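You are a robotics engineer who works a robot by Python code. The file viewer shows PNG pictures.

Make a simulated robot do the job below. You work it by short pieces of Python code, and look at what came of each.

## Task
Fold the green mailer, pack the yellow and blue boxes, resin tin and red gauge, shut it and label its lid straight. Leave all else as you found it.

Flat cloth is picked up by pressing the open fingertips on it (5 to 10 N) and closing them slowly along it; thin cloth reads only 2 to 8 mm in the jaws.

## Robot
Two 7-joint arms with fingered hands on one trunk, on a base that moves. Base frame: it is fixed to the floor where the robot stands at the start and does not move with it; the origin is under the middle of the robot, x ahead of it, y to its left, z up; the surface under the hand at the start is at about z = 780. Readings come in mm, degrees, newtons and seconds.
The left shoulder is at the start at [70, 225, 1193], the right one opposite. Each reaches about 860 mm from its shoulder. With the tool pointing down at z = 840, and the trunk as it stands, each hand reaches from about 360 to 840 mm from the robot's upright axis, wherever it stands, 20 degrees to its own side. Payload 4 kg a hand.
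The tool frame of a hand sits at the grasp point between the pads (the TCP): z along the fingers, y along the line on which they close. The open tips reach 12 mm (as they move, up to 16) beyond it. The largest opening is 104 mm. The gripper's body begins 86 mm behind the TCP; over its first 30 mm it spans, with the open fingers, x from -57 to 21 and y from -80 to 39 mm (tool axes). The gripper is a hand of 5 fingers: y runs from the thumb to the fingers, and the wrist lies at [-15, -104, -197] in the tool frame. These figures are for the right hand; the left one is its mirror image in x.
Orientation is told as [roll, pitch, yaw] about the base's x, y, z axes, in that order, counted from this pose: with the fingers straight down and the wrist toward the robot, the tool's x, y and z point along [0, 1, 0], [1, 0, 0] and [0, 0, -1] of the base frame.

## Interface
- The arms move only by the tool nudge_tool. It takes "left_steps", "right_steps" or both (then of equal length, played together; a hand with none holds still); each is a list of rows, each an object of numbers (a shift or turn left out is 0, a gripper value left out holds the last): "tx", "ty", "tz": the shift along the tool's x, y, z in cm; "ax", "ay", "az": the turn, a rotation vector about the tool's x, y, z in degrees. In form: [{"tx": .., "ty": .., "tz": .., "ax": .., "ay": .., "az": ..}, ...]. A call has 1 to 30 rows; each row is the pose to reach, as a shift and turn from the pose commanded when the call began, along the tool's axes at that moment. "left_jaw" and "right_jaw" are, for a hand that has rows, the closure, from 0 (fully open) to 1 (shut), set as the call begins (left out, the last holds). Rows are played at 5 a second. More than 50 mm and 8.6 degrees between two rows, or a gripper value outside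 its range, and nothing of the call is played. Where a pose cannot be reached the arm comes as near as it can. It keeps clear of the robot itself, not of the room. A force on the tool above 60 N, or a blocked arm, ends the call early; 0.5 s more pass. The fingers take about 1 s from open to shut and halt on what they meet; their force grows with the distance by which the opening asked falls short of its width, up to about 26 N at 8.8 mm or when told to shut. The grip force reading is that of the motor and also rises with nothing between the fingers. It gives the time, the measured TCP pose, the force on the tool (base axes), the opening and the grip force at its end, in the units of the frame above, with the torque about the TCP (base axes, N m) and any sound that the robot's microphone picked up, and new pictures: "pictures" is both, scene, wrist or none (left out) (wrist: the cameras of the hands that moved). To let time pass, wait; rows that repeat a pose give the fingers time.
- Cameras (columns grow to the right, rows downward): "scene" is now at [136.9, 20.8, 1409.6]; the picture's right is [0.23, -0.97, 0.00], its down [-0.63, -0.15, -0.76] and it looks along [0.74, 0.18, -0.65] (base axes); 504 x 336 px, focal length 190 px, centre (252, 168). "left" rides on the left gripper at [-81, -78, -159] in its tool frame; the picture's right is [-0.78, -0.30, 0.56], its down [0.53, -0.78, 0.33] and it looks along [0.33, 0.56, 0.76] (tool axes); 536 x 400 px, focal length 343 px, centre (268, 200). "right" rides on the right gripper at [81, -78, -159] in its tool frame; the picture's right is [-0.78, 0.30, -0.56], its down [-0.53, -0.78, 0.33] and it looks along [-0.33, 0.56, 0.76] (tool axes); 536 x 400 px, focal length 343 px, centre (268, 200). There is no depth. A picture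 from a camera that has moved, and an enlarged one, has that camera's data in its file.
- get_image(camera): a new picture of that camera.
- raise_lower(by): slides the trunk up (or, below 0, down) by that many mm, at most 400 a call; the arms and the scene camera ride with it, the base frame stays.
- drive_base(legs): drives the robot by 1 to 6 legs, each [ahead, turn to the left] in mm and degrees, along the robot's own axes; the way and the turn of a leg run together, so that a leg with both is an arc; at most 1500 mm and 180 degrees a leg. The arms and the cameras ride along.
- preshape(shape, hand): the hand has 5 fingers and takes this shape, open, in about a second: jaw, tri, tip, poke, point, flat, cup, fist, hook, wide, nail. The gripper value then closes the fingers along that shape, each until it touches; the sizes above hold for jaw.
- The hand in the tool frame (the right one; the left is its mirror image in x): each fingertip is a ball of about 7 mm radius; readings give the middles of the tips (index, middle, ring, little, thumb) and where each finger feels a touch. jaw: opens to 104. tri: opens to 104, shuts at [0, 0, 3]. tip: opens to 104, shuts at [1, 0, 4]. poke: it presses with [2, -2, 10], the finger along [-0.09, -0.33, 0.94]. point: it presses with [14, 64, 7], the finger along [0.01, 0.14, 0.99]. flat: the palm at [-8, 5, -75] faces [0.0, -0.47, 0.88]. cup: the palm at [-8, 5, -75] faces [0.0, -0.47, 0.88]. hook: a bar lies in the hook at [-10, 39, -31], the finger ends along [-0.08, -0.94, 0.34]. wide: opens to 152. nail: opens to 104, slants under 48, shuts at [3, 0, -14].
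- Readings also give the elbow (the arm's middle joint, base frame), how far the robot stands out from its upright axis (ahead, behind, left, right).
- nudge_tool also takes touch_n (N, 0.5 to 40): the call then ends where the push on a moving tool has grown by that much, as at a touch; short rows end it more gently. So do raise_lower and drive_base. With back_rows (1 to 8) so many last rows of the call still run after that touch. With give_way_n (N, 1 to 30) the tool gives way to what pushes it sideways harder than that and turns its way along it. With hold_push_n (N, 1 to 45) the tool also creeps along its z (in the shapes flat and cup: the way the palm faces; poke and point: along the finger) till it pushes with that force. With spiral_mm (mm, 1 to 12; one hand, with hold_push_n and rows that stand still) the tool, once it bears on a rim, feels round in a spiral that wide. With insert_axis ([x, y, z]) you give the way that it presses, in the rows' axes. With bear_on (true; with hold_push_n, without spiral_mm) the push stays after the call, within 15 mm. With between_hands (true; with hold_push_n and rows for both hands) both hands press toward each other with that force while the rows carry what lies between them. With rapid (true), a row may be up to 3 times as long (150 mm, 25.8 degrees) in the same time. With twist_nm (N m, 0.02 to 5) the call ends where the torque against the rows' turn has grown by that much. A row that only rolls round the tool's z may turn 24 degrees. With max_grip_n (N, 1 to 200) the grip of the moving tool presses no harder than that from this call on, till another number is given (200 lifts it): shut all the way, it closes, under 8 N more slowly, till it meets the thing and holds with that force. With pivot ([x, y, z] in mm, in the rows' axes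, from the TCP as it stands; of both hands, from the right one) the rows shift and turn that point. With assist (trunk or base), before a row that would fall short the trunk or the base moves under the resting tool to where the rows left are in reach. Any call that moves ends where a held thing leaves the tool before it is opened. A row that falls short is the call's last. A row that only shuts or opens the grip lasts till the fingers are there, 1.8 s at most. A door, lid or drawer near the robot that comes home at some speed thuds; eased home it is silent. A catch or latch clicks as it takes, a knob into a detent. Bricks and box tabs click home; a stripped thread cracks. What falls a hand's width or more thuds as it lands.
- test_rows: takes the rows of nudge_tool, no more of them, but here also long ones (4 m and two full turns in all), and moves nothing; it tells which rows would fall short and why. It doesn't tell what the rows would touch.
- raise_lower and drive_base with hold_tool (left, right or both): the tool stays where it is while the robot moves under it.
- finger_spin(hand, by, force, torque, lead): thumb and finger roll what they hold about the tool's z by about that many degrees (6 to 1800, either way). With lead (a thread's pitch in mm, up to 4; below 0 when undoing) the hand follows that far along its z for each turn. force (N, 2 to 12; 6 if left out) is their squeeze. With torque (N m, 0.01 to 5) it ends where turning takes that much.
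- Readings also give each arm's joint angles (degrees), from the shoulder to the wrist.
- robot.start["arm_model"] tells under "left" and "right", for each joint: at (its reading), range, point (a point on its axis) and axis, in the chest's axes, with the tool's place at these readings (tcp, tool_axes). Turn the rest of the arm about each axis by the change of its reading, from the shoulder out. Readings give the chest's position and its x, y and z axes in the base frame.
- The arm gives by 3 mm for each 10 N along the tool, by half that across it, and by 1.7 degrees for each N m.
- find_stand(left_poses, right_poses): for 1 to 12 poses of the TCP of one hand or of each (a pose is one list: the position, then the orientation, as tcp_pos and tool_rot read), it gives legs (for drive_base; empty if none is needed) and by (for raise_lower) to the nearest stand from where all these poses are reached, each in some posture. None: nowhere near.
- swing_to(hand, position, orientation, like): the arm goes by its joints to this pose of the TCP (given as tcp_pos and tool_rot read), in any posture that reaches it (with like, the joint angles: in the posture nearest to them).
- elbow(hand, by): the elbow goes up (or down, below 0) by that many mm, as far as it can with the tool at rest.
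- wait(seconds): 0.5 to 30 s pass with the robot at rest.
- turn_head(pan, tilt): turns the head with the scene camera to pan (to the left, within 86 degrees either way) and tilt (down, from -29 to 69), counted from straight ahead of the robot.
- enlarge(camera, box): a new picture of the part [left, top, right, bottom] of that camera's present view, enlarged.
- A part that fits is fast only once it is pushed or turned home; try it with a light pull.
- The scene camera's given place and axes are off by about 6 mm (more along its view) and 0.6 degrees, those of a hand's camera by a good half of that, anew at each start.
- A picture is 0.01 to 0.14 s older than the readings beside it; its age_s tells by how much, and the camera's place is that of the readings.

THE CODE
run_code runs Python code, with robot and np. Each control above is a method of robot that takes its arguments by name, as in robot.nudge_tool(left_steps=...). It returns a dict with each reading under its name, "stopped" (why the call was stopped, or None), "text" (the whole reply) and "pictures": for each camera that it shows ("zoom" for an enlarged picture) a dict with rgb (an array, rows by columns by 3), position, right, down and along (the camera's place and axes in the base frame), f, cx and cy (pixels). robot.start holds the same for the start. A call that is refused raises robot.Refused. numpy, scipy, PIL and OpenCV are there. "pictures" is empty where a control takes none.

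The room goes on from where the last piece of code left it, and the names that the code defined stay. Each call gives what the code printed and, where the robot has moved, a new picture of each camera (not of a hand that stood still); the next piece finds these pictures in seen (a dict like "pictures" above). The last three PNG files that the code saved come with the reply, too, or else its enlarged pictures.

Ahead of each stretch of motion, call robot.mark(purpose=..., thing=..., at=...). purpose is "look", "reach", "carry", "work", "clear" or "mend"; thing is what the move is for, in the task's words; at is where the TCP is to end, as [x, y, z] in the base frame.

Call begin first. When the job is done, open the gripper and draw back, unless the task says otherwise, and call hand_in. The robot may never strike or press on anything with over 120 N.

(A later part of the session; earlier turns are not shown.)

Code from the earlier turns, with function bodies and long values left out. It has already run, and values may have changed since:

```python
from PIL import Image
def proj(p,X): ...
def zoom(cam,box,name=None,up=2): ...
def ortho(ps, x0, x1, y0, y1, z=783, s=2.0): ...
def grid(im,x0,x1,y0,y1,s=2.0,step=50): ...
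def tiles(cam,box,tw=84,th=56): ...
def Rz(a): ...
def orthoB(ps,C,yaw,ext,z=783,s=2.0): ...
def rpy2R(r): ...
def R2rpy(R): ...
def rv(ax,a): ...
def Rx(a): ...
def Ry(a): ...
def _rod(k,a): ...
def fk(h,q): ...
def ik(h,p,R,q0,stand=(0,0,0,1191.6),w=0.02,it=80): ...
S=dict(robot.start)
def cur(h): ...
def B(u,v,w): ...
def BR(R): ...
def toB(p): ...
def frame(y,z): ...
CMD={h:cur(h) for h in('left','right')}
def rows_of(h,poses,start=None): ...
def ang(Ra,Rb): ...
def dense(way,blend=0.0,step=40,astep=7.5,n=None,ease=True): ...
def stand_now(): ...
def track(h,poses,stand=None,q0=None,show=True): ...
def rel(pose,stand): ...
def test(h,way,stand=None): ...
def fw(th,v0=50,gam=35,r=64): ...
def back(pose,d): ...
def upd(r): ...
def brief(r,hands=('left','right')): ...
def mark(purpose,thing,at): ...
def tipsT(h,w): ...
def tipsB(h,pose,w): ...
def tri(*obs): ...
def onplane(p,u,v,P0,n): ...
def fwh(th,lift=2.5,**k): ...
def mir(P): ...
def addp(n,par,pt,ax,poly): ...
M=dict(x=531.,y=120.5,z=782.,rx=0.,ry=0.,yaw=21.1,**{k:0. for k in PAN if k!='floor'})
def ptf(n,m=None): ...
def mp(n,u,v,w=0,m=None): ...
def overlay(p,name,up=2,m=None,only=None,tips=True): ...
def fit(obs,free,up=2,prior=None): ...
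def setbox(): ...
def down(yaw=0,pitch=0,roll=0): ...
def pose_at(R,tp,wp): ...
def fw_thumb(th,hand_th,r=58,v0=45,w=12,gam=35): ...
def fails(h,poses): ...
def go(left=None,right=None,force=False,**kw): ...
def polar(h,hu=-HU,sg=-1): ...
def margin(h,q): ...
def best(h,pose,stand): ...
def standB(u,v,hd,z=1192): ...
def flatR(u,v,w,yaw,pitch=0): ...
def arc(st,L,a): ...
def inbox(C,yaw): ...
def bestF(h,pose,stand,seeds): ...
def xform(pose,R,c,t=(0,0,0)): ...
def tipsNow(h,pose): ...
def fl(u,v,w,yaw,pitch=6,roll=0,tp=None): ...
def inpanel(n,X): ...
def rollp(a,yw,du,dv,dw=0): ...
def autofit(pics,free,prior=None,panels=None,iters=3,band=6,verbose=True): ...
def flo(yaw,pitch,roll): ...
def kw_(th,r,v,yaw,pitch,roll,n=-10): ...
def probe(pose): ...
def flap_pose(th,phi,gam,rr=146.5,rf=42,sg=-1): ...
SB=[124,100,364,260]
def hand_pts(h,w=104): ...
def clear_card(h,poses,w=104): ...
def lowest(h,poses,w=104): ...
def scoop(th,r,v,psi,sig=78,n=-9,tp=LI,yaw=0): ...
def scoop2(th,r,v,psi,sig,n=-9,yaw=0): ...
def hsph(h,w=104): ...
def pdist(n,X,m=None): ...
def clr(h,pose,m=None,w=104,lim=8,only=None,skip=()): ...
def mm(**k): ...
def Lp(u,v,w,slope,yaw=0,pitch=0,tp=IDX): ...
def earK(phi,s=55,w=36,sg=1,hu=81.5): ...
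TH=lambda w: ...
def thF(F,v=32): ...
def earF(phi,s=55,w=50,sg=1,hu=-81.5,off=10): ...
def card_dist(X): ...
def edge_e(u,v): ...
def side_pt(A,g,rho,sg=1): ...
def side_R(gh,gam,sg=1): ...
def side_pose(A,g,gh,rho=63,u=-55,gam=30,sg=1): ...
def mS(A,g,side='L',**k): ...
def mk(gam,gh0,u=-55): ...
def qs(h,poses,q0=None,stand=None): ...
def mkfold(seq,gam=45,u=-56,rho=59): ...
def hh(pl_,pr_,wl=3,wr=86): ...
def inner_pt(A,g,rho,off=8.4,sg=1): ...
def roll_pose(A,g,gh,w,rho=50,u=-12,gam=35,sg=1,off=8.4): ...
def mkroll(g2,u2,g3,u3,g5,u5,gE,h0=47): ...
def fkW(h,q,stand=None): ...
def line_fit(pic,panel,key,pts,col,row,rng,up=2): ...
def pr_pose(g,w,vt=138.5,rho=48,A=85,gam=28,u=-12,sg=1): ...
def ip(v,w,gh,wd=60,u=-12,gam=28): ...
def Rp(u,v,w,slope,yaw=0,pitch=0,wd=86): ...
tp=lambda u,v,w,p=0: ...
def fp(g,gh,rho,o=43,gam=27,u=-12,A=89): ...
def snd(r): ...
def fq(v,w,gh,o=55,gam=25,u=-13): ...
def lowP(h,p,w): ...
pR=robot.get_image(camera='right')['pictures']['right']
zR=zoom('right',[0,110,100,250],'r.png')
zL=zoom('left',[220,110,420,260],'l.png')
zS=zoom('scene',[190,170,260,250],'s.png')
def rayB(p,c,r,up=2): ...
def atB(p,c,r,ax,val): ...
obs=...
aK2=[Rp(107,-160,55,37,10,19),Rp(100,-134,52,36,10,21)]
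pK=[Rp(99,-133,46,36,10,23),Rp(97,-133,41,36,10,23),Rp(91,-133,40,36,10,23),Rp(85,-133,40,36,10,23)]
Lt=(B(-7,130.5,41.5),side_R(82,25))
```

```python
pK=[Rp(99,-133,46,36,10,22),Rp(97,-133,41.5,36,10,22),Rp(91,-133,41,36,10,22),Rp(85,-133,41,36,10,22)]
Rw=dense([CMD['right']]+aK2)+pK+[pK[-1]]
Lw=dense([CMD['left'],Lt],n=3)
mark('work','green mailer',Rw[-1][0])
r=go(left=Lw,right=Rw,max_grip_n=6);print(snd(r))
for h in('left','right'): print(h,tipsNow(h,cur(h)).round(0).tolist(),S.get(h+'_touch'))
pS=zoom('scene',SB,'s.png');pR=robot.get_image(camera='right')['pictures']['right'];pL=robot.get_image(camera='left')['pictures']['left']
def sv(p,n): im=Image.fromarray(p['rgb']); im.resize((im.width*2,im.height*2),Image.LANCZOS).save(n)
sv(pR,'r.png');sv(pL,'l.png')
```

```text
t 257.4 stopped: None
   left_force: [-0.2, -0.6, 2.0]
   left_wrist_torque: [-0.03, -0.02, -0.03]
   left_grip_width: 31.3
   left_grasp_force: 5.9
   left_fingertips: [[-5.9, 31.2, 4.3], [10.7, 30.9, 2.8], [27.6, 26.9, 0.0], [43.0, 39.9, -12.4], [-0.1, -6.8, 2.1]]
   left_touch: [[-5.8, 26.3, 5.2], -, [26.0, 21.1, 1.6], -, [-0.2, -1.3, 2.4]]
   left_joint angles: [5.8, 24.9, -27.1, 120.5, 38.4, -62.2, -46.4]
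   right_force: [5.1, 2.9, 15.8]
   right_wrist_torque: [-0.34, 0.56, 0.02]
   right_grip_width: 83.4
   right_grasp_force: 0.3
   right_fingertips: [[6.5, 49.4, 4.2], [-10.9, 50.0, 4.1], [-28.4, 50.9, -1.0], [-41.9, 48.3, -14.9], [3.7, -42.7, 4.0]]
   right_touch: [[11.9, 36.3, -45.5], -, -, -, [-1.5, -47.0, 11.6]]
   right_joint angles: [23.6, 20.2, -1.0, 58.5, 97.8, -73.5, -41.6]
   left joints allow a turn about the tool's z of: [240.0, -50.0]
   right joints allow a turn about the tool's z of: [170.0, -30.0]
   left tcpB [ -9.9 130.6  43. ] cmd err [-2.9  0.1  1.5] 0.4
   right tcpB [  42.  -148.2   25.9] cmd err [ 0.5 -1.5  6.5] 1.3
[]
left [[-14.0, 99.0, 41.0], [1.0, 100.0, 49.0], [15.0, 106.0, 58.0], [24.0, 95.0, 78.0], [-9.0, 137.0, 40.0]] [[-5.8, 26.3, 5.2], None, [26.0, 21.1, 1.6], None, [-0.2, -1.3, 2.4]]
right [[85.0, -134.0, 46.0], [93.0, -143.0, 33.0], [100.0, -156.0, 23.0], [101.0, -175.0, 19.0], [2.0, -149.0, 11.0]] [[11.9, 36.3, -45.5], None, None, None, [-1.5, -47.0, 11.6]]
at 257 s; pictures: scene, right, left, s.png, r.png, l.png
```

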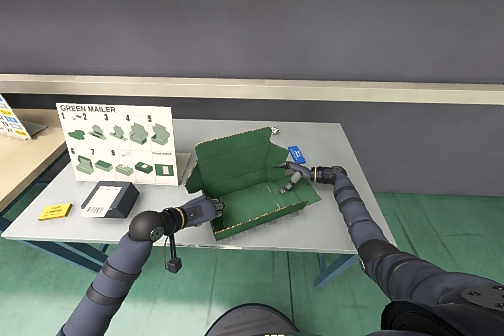

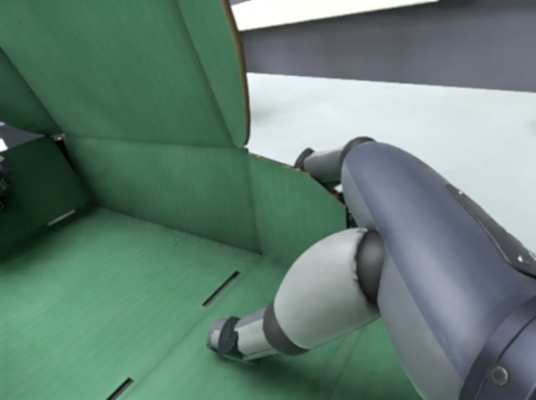

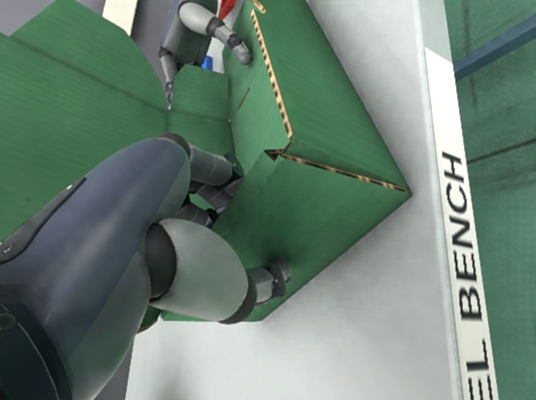

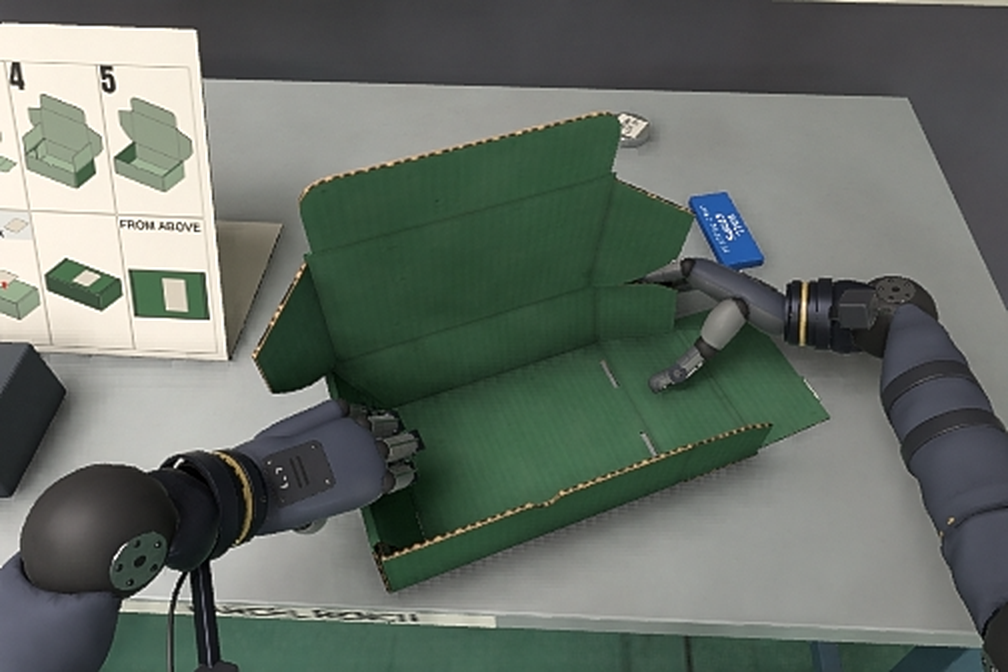

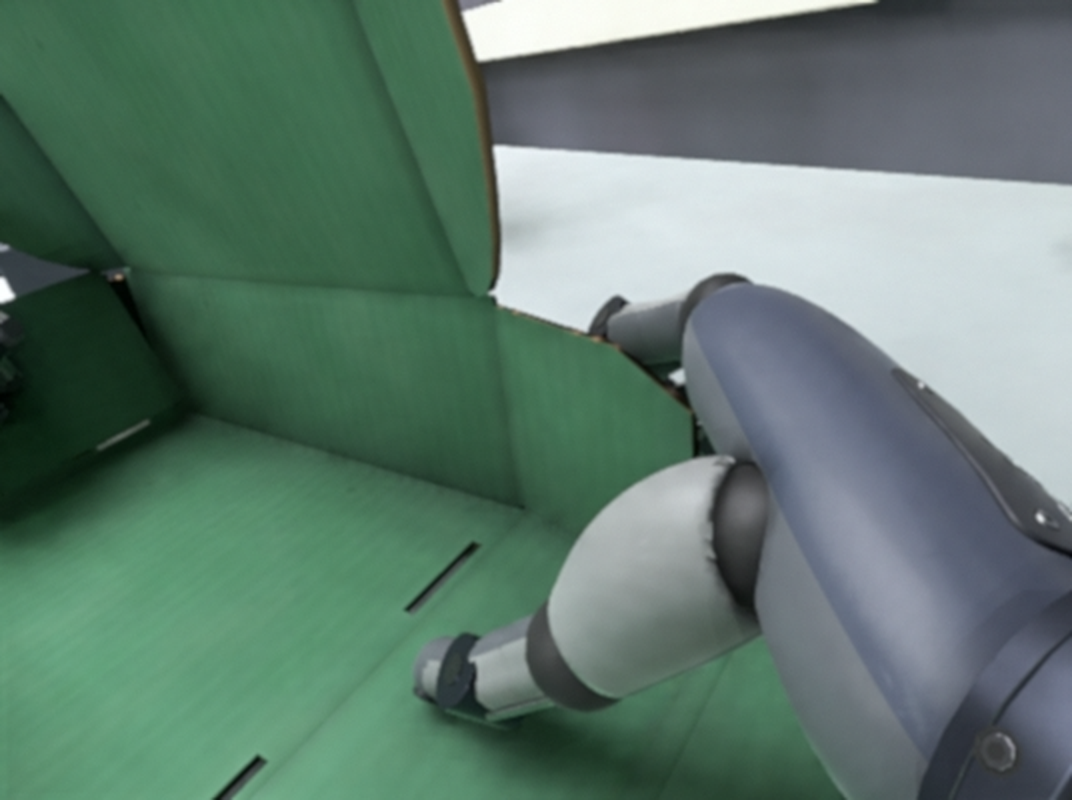

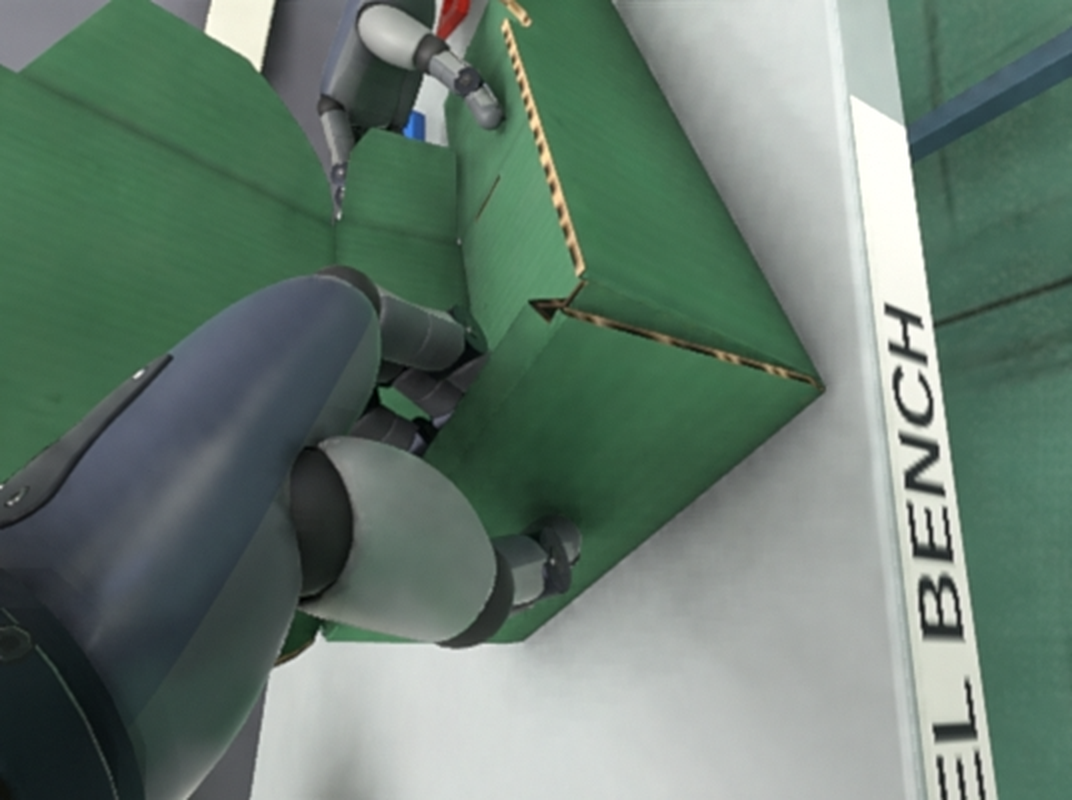

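```python
obs=[(pL,'floor',(-82.5,125.5,-1),820,388),(pL,'oL',(-83,203.5,0),563,310),(pL,'F',(-158.5,122,0),581,273),(pL,'F',(-158.5,11,0),506,22),
(pS,'floor',(-82.5,125.5,-1),388,592),(pS,'F',(-158.5,122,0),381,558),(pS,'floor',(60,-120,1.4),603,361),(pS,'floor',(27,-120,1.4),618,388),(pS,'floor',(-27,-120,1.4),643,433),
(pS,'K',(158.5,-122,0),594,286),(pS,'eFR',(-140,-200,0),771,425),
(pR,'floor',(60,-120,1.4),476,543),(pR,'floor',(27,-120,1.4),408,611),(pR,'floor',(-27,-120,1.4),262,758),(pR,'iL',(29,288,0),98,449),(pR,'iL',(57,288,0),149,421),(pR,'K',(158.5,122,0),128,270),(pR,'K',(158.5,-122,0),494,298),(pR,'floor',(81.5,-124,1.4),523,508),(pR,'eKR',(152.5,-175,0),612,345),(pR,'eKR',(140,-200,0),690,410)]
fit(obs,['x','y','yaw','F','K','oL','iL','eKR','eFR'])
overlay(pR,'r.png');overlay(pL,'l.png');overlay(pS,'s.png')
```

```text
{'x': 535.2, 'y': 160.4, 'yaw': 36.2, 'F': 83.6, 'K': 81.5, 'oL': 90.9, 'iL': 103.4, 'eKR': 17.1, 'eFR': -0.1} res mm [5.5 1.6 2.  0.6 1.6 1.1 2.  2.5 0.7 3.2 0.5 1.  1.3 3.  1.4 2.3 2.  0.8 0.7 0.6 0.6]
at 257 s; pictures: r.png, l.png, s.png
```

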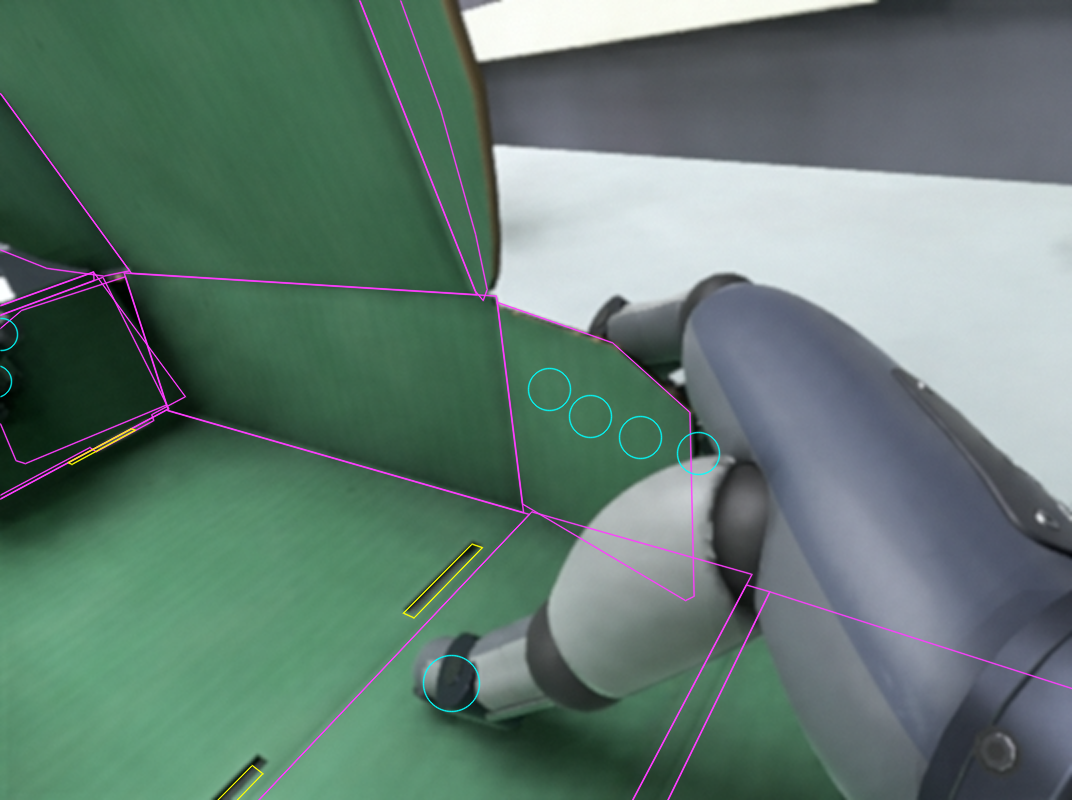

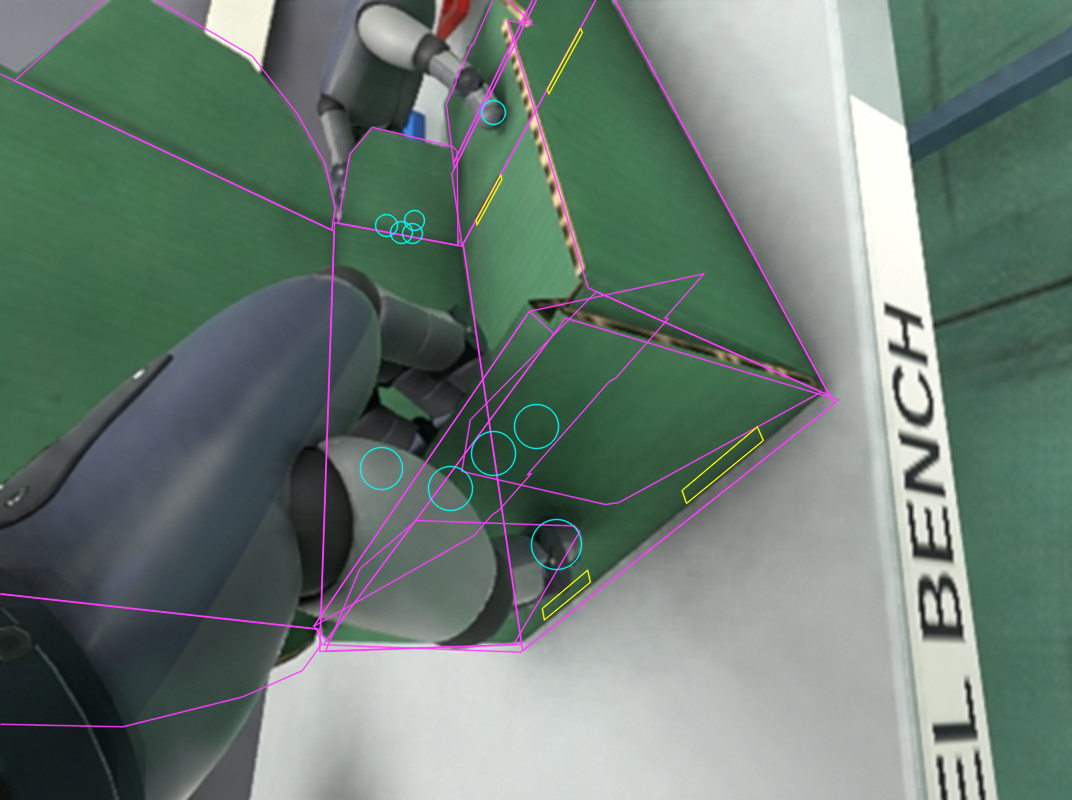

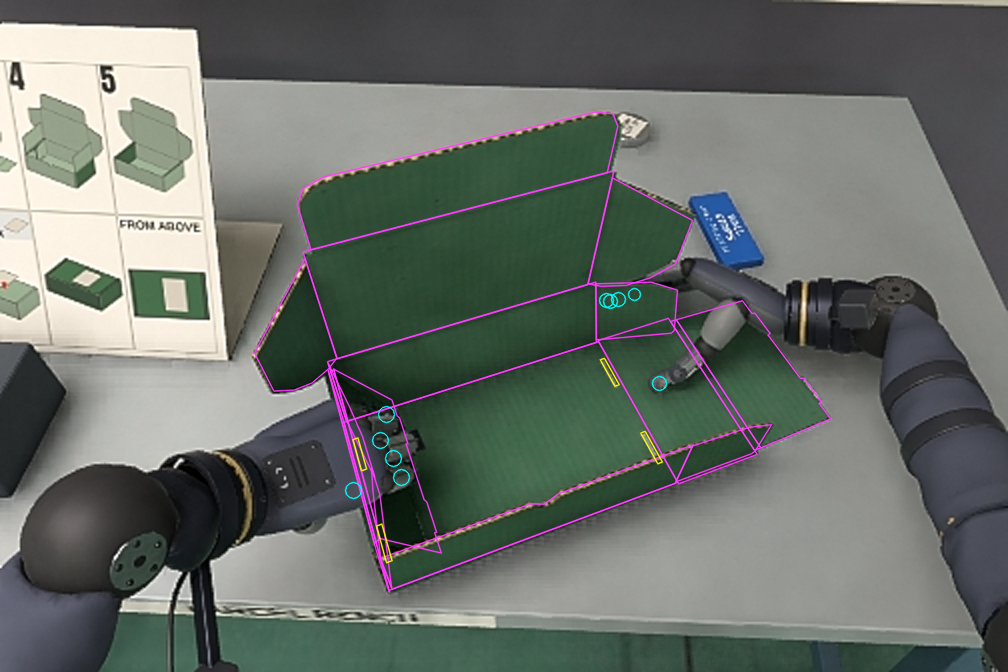

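```python
setbox();M['dR']=34
for h in('left','right'): print(h,tipsNow(h,cur(h)).round(0).tolist(),toB(cur(h)[0]).round(1),toB(CMD[h][0]).round(1))
for phi,s,w,sl,yw,pt in[(25,25,52,36,8,17),(45,40,50,36,5,12),(70,50,50,38,0,8),(95,53,50,40,-5,5),(120,55,50,42,-10,5),(142,55,50,44,-14,5)]:
    p=Rp(*earK(phi,s,w,-1,hu=88),sl,yw,pt)
    print(phi,tipsB('right',p,86).round(0).tolist(),clr('right',p,mm(eKR=phi),w=86,lim=10))
```

```text
left [[-14.0, 93.0, 41.0], [1.0, 95.0, 49.0], [15.0, 100.0, 58.0], [24.0, 90.0, 78.0], [-11.0, 131.0, 40.0]] [-11.3 124.6  43. ] [ -8.4 124.6  41.5]
right [[93.0, -136.0, 46.0], [101.0, -145.0, 33.0], [108.0, -158.0, 23.0], [111.0, -177.0, 19.0], [10.0, -155.0, 11.0]] [  50.3 -152.3   25.9] [  49.7 -150.8   19.4]
25 [[85.0, -150.0, 52.0], [90.0, -158.0, 38.0], [96.0, -171.0, 27.0], [99.0, -191.0, 24.0], [-8.0, -167.0, 19.0]] eKR:I -1(132,-148) oR:T 9(-7,-167)
45 [[66.0, -158.0, 50.0], [69.0, -167.0, 36.0], [73.0, -180.0, 25.0], [75.0, -200.0, 22.0], [-31.0, -170.0, 25.0]] eKR:I -0(127,-163)
70 [[44.0, -148.0, 50.0], [46.0, -158.0, 36.0], [47.0, -172.0, 25.0], [48.0, -193.0, 23.0], [-55.0, -153.0, 32.0]] eKR:I -0(124,-173)
95 [[34.0, -127.0, 50.0], [35.0, -137.0, 36.0], [34.0, -151.0, 26.0], [33.0, -173.0, 24.0], [-65.0, -123.0, 37.0]] eFR:T3 3(-162,-173) eKR:I 0(122,-176)
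120 [[36.0, -103.0, 50.0], [35.0, -114.0, 37.0], [34.0, -128.0, 27.0], [30.0, -149.0, 26.0], [-62.0, -91.0, 38.0]] F:T2 4(-150,-124) eFR:T3 2(-164,-138) eKR:I 0(122,-178)
142 [[48.0, -85.0, 50.0], [46.0, -96.0, 37.0], [43.0, -111.0, 28.0], [38.0, -131.0, 27.0], [-50.0, -66.0, 38.0]] F:T3 9(-172,-119) eKR:I 0(124,-178)
at 257 s; pictures: none, as the robot has not moved
```

```python
Pc,Rc=cur('right');Tp=Pc+Rc@np.array(S['right_fingertips'][4])
def about(pose,piv,Rn): 
    D=Rn@pose[1].T;return piv+D@(pose[0]-piv),Rn
C0=CMD['right']
for sl,yw,pt in[(36,20,22),(36,30,24),(36,30,30),(36,32,33),(30,28,30),(30,30,33),(25,28,33)]:
    p=about(C0,Tp,Rp(0,0,0,sl,yw,pt)[1]); pm=about((Pc,Rc),Tp,p[1])
    print((sl,yw,pt),tipsNow('right',pm).round(0).tolist(),'|',clr('right',pm,mm(K=90,eKR=17),w=86,lim=8,skip=('oR',)),'|',fails('right',dense([C0,p])))
```

```text
(36, 20, 22) [[89.0, -124.0, 48.0], [98.0, -132.0, 35.0], [107.0, -144.0, 25.0], [113.0, -162.0, 22.0], [10.0, -155.0, 11.0]] | K:I -0(128,-125) eKR:I -0(128,-122) table:T -0 | None
(36, 30, 24) [[81.0, -112.0, 51.0], [92.0, -118.0, 38.0], [103.0, -127.0, 28.0], [112.0, -145.0, 25.0], [10.0, -155.0, 11.0]] | K:I -8(131,-112) eKR:I1 -5(136,-119) table:T -0 | None
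(36, 30, 30) [[77.0, -114.0, 59.0], [89.0, -119.0, 47.0], [101.0, -128.0, 38.0], [110.0, -146.0, 35.0], [10.0, -155.0, 11.0]] | K:I1 -7(144,-123) lid:I1 7(146,-123) eKR:I1 -8(149,-131) dR:I1 3(150,-130) table:T -1 | None
(36, 32, 33) [[73.0, -113.0, 63.0], [86.0, -117.0, 52.0], [99.0, -126.0, 43.0], [109.0, -143.0, 39.0], [10.0, -155.0, 11.0]] | K:M -4(131,-117) lid:I1 4(151,-122) eKR:I1 -8(153,-131) dR:I1 -1(154,-131) table:T -1 | None
(30, 28, 30) [[79.0, -117.0, 59.0], [90.0, -121.0, 47.0], [102.0, -129.0, 36.0], [111.0, -145.0, 31.0], [10.0, -155.0, 11.0]] | K:I1 -7(143,-125) eKR:I1 -9(143,-125) dR:I1 7(148,-132) table:T -1 | None
(30, 30, 33) [[75.0, -116.0, 63.0], [87.0, -119.0, 51.0], [100.0, -126.0, 41.0], [110.0, -142.0, 36.0], [10.0, -155.0, 11.0]] | K:I1 -5(147,-124) lid:I1 6(149,-124) eKR:I1 -9(151,-133) dR:I1 2(152,-132) table:T -1 | right hand would fall short: row 5 (row 5: the arm is stretched; short by 1.0 mm and 3.0 degrees; the last pose is in reach with the trunk moved by -150.0 mm; with assist the robot looks for a place from which the rows are in reach)
(25, 28, 33) [[76.0, -118.0, 64.0], [88.0, -120.0, 51.0], [101.0, -127.0, 40.0], [110.0, -143.0, 33.0], [10.0, -155.0, 11.0]] | K:I1 -4(147,-127) lid:I 7(146,-118) eKR:I1 -8(147,-128) dR:I1 4(148,-128) sR:T2 7(14,-197) iR:P2 7(39,-306) table:P2 -11 | right hand would fall short: row 4, 5 (row 4: the arm is stretched; short by 1.0 mm and 3.0 degrees; the last pose is in reach with the trunk moved by -150.0 mm; with assist the robot looks for a place from which the rows are in reach)
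at 257 s; pictures: scene
```

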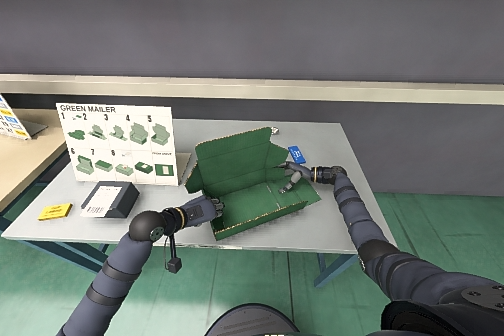

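```python
p=about(C0,Tp,Rp(0,0,0,37,30,28)[1])
N_,P_,Rr_=hsph('right',86);X=p[0]+P_@p[1].T;k=[i for i,n in enumerate(N_) if n[0] in'PL'];z=(X[:,2]-Rr_-780.6)[k];print('lowest palm',z.min().round(1),X[k][z.argmin()].round())
assert z.min()>15
mark('work','green mailer',p[0])
r=go(right=dense([C0,p],astep=5)+[p]);print(snd(r))
for h in('left','right'): print(h,tipsNow(h,cur(h)).round(0).tolist(),S.get(h+'_touch'),S[h+'_grip_width'])
def shots(box=None):
    global pS,pR,pL
    pS=zoom('scene',box or SB,'s.png');pR=robot.get_image(camera='right')['pictures']['right'];pL=robot.get_image(camera='left')['pictures']['left'];sv(pR,'r.png');sv(pL,'l.png')
shots()
```

```text
lowest palm 17.7 [712. 111. 805.]
t 259.2 stopped: None
   right_force: [3.0, 5.4, 17.8]
   right_wrist_torque: [-0.68, 0.84, -0.44]
   right_grip_width: 85.1
   right_grasp_force: 0.0
   right_fingertips: [[5.3, 53.0, 2.7], [-10.9, 50.0, 4.1], [-28.4, 50.9, -1.0], [-41.9, 48.3, -14.9], [7.4, -47.0, 3.4]]
   right_touch: [[7.5, 48.8, 3.6], -, -, -, [0.6, -50.9, 10.5]]
   right_joint angles: [38.9, 18.1, -5.4, 33.2, 99.6, -90.7, -59.4]
   right joints allow a turn about the tool's z of: [170.0, 0.0]
   right tcpB [  49.1 -138.8   29.9] cmd err [3.5 0.5 6.3] 2.6
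[]
left [[-14.0, 95.0, 41.0], [1.0, 96.0, 48.0], [15.0, 101.0, 58.0], [24.0, 91.0, 77.0], [-11.0, 131.0, 40.0]] [[-6.2, 24.1, 4.8], None, [26.4, 20.8, 2.5], None, [-0.6, -0.1, 1.3]] 29.0
right [[88.0, -113.0, 56.0], [95.0, -118.0, 42.0], [106.0, -128.0, 32.0], [114.0, -145.0, 28.0], [7.0, -153.0, 13.0]] [[7.5, 48.8, 3.6], None, None, None, [0.6, -50.9, 10.5]] 85.1
at 260 s; pictures: scene, right, s.png, r.png, l.png
```

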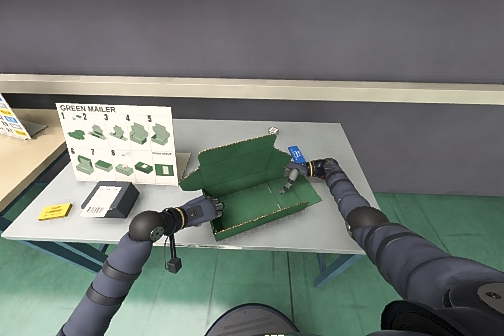

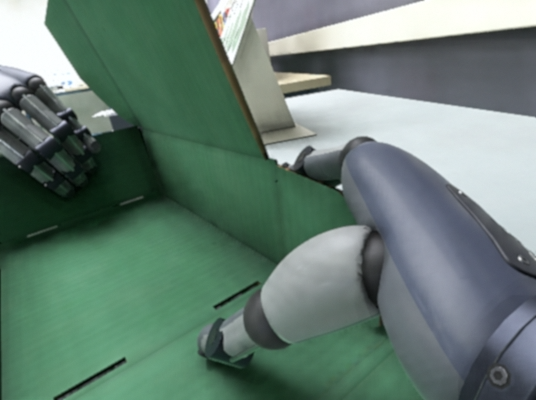

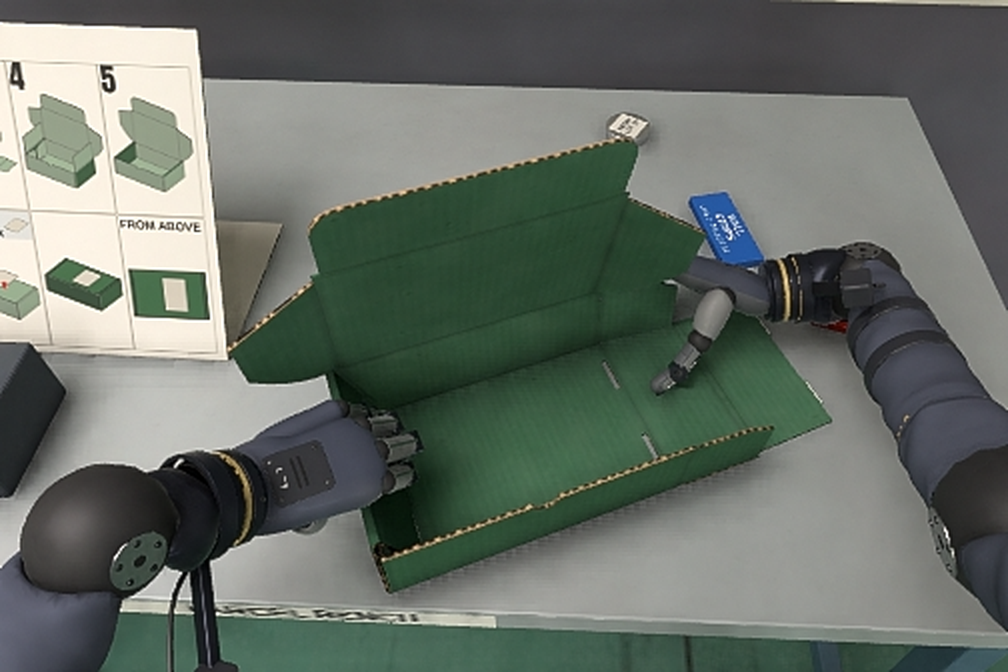

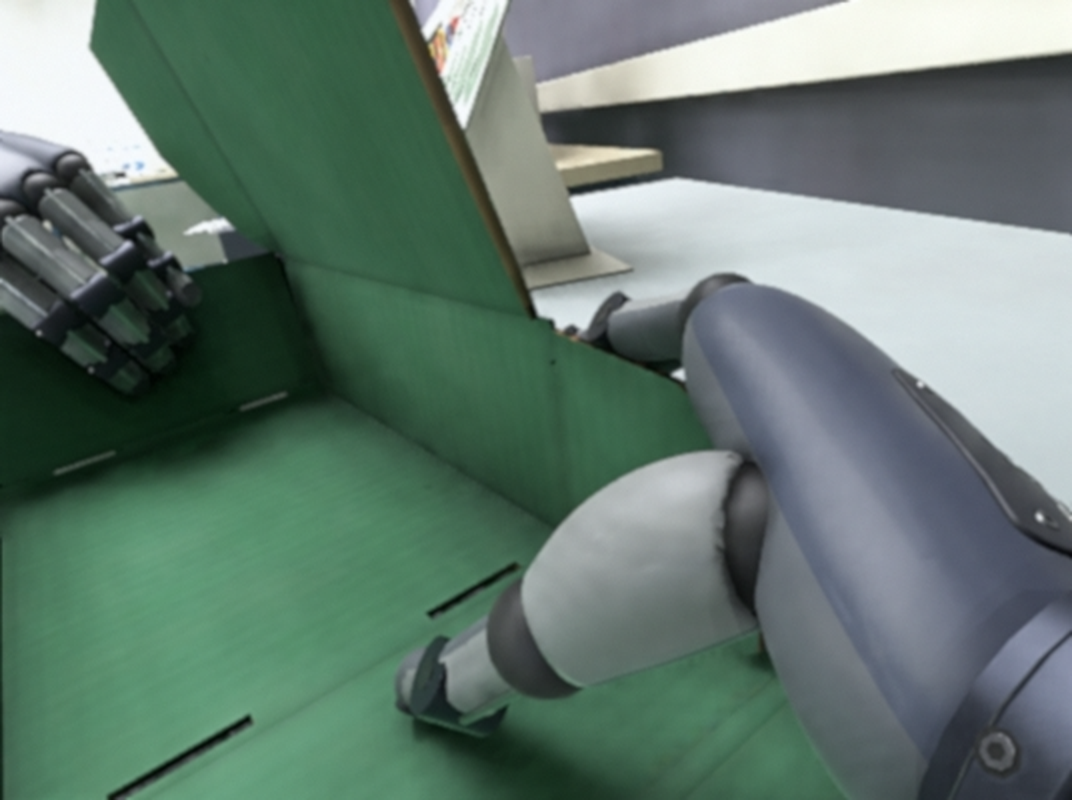

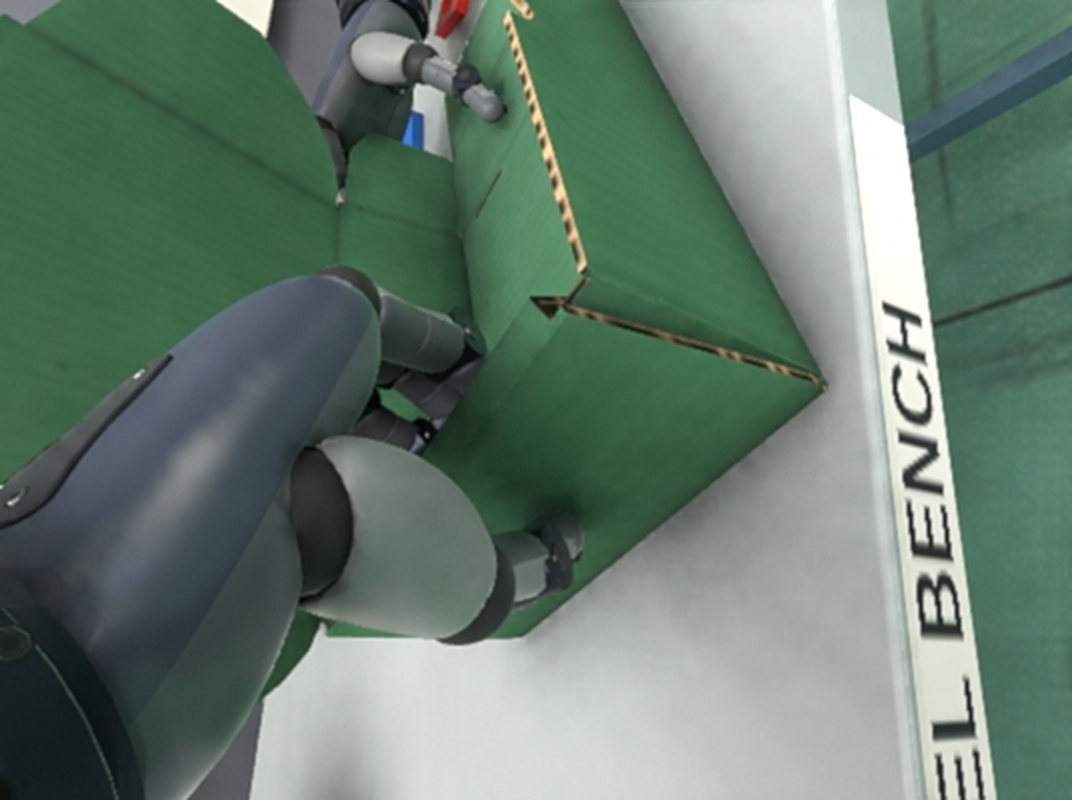

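```python
Lt=(B(-8.5,126,41),side_R(85,25))
mark('work','green mailer',Lt[0])
r=go(left=dense([CMD['left'],Lt],n=4)+[Lt]*6,max_grip_n=26);print(snd(r))
for h in('left','right'): print(h,tipsNow(h,cur(h)).round(0).tolist(),S.get(h+'_touch'),S[h+'_grip_width'])
zR=zoom('right',[0,90,200,260],'r.png');zL=zoom('left',[220,110,420,260],'l.png');zS=zoom('scene',[190,170,260,250],'s.png')
```

```text
t 262.0 stopped: None
   left_force: [-3.4, 3.0, 0.3]
   left_mean force: [-3.58, 2.26, 0.05]
   left_wrist_torque: [0.01, 0.06, -0.12]
   left_grip_width: 16.5
   left_grasp_force: 25.5
   left_fingertips: [[-6.1, 19.4, 2.7], [10.8, 21.7, 2.1], [26.8, 22.2, 0.8], [42.0, 34.5, -12.3], [-1.6, 2.6, -1.0]]
   left_touch: [[-5.9, 15.8, 3.6], [11.7, 16.1, 1.8], [27.6, 18.5, 0.5], -, [-1.8, 6.8, -0.2]]
   left_joint angles: [7.9, 25.4, -28.5, 120.3, 38.5, -65.4, -46.9]
   left joints allow a turn about the tool's z of: [240.0, -50.0]
   left tcpB [-11.6 128.6  42.1] cmd err [-3.1  2.6  1.1] 0.3
[]
left [[-16.0, 109.0, 39.0], [-1.0, 107.0, 47.0], [13.0, 107.0, 55.0], [21.0, 97.0, 74.0], [-14.0, 126.0, 43.0]] [[-5.9, 15.8, 3.6], [11.7, 16.1, 1.8], [27.6, 18.5, 0.5], None, [-1.8, 6.8, -0.2]] 16.5
right [[82.0, -114.0, 53.0], [93.0, -119.0, 42.0], [105.0, -129.0, 32.0], [113.0, -147.0, 28.0], [1.0, -159.0, 12.0]] [[9.9, 44.9, 5.1], None, None, None, [3.8, -57.6, 8.2]] 85.1
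at 262 s; pictures: scene, left, r.png, l.png, s.png
```

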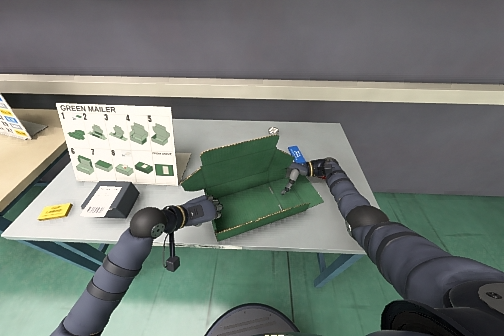

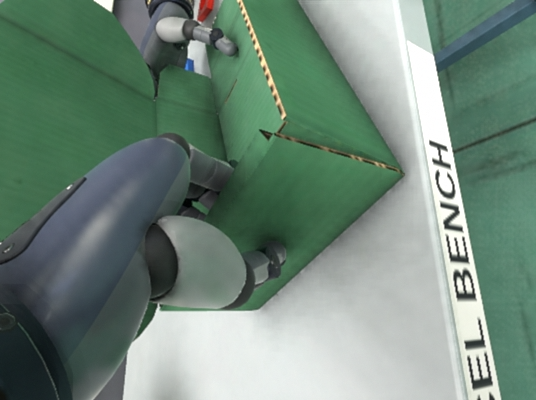

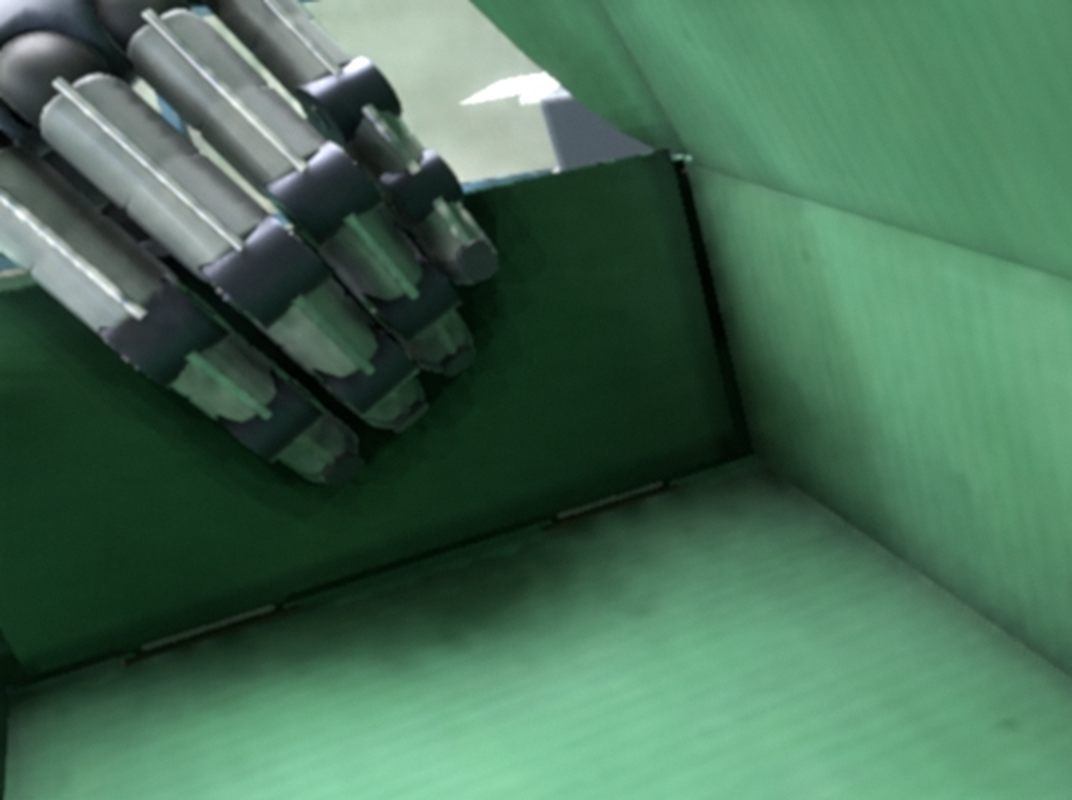

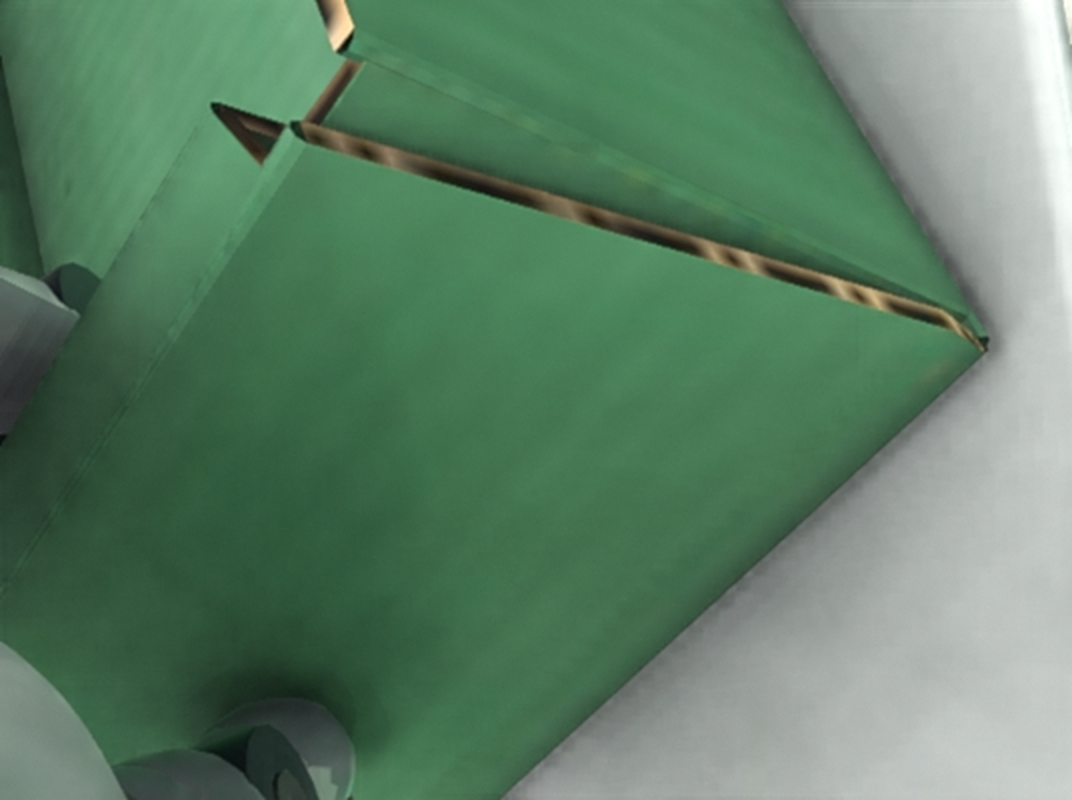

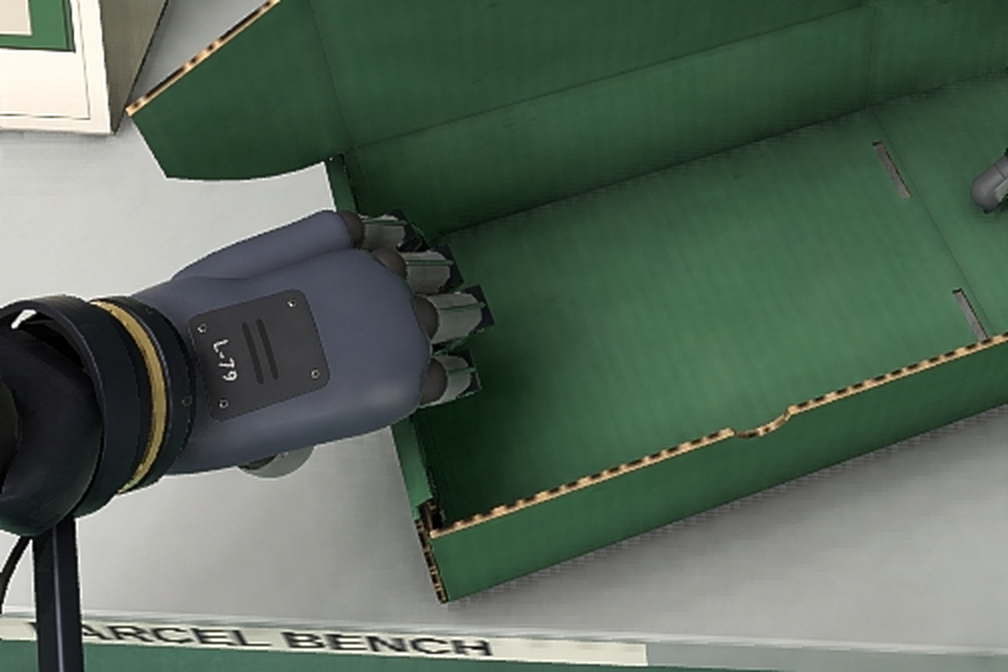

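```python
P0,R0_=CMD['left']
Ld=[(P0+np.array([0,0,-d]),R0_) for d in(3,6,9,12,12,12)]
mark('work','green mailer',Ld[-1][0])
r=go(left=Ld);print(snd(r))
for h in('left','right'): print(h,tipsNow(h,cur(h)).round(0).tolist(),S.get(h+'_touch'),S[h+'_grip_width'])
zR=zoom('right',[0,90,200,260],'r.png');zL=zoom('left',[220,100,420,250],'l.png');zS=zoom('scene',[190,170,260,250],'s.png')
```

```text
t 263.7 stopped: None
   left_force: [-8.3, 4.7, 15.1]
   left_mean force: [-7.62, 5.06, 15.6]
   left_wrist_torque: [-0.09, -0.1, -0.11]
   left_grip_width: 16.4
   left_grasp_force: 26.2
   left_fingertips: [[-4.7, 19.7, 3.0], [10.8, 21.7, 2.1], [27.9, 23.5, -0.1], [41.6, 30.7, -11.8], [0.1, 3.1, -0.3]]
   left_touch: [[-5.1, 16.8, 2.8], [11.1, 17.1, 2.1], [28.3, 17.7, 0.1], -, [-0.8, 7.6, -0.3]]
   left_joint angles: [7.1, 25.7, -28.5, 119.8, 38.5, -63.4, -47.7]
   left joints allow a turn about the tool's z of: [240.0, -50.0]
   left tcpB [-11.9 128.7  37.8] cmd err [-3.4  2.7  8.8] 0.9
[]
left [[-15.0, 109.0, 35.0], [-1.0, 107.0, 43.0], [13.0, 107.0, 52.0], [21.0, 101.0, 69.0], [-12.0, 126.0, 38.0]] [[-5.1, 16.8, 2.8], [11.1, 17.1, 2.1], [28.3, 17.7, 0.1], None, [-0.8, 7.6, -0.3]] 16.4
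right [[82.0, -115.0, 55.0], [91.0, -120.0, 42.0], [103.0, -130.0, 33.0], [111.0, -147.0, 29.0], [0.0, -160.0, 12.0]] [[10.0, 45.6, 5.5], None, None, None, [3.0, -55.9, 8.6]] 86.4
at 264 s; pictures: scene, left, r.png, l.png, s.png
```

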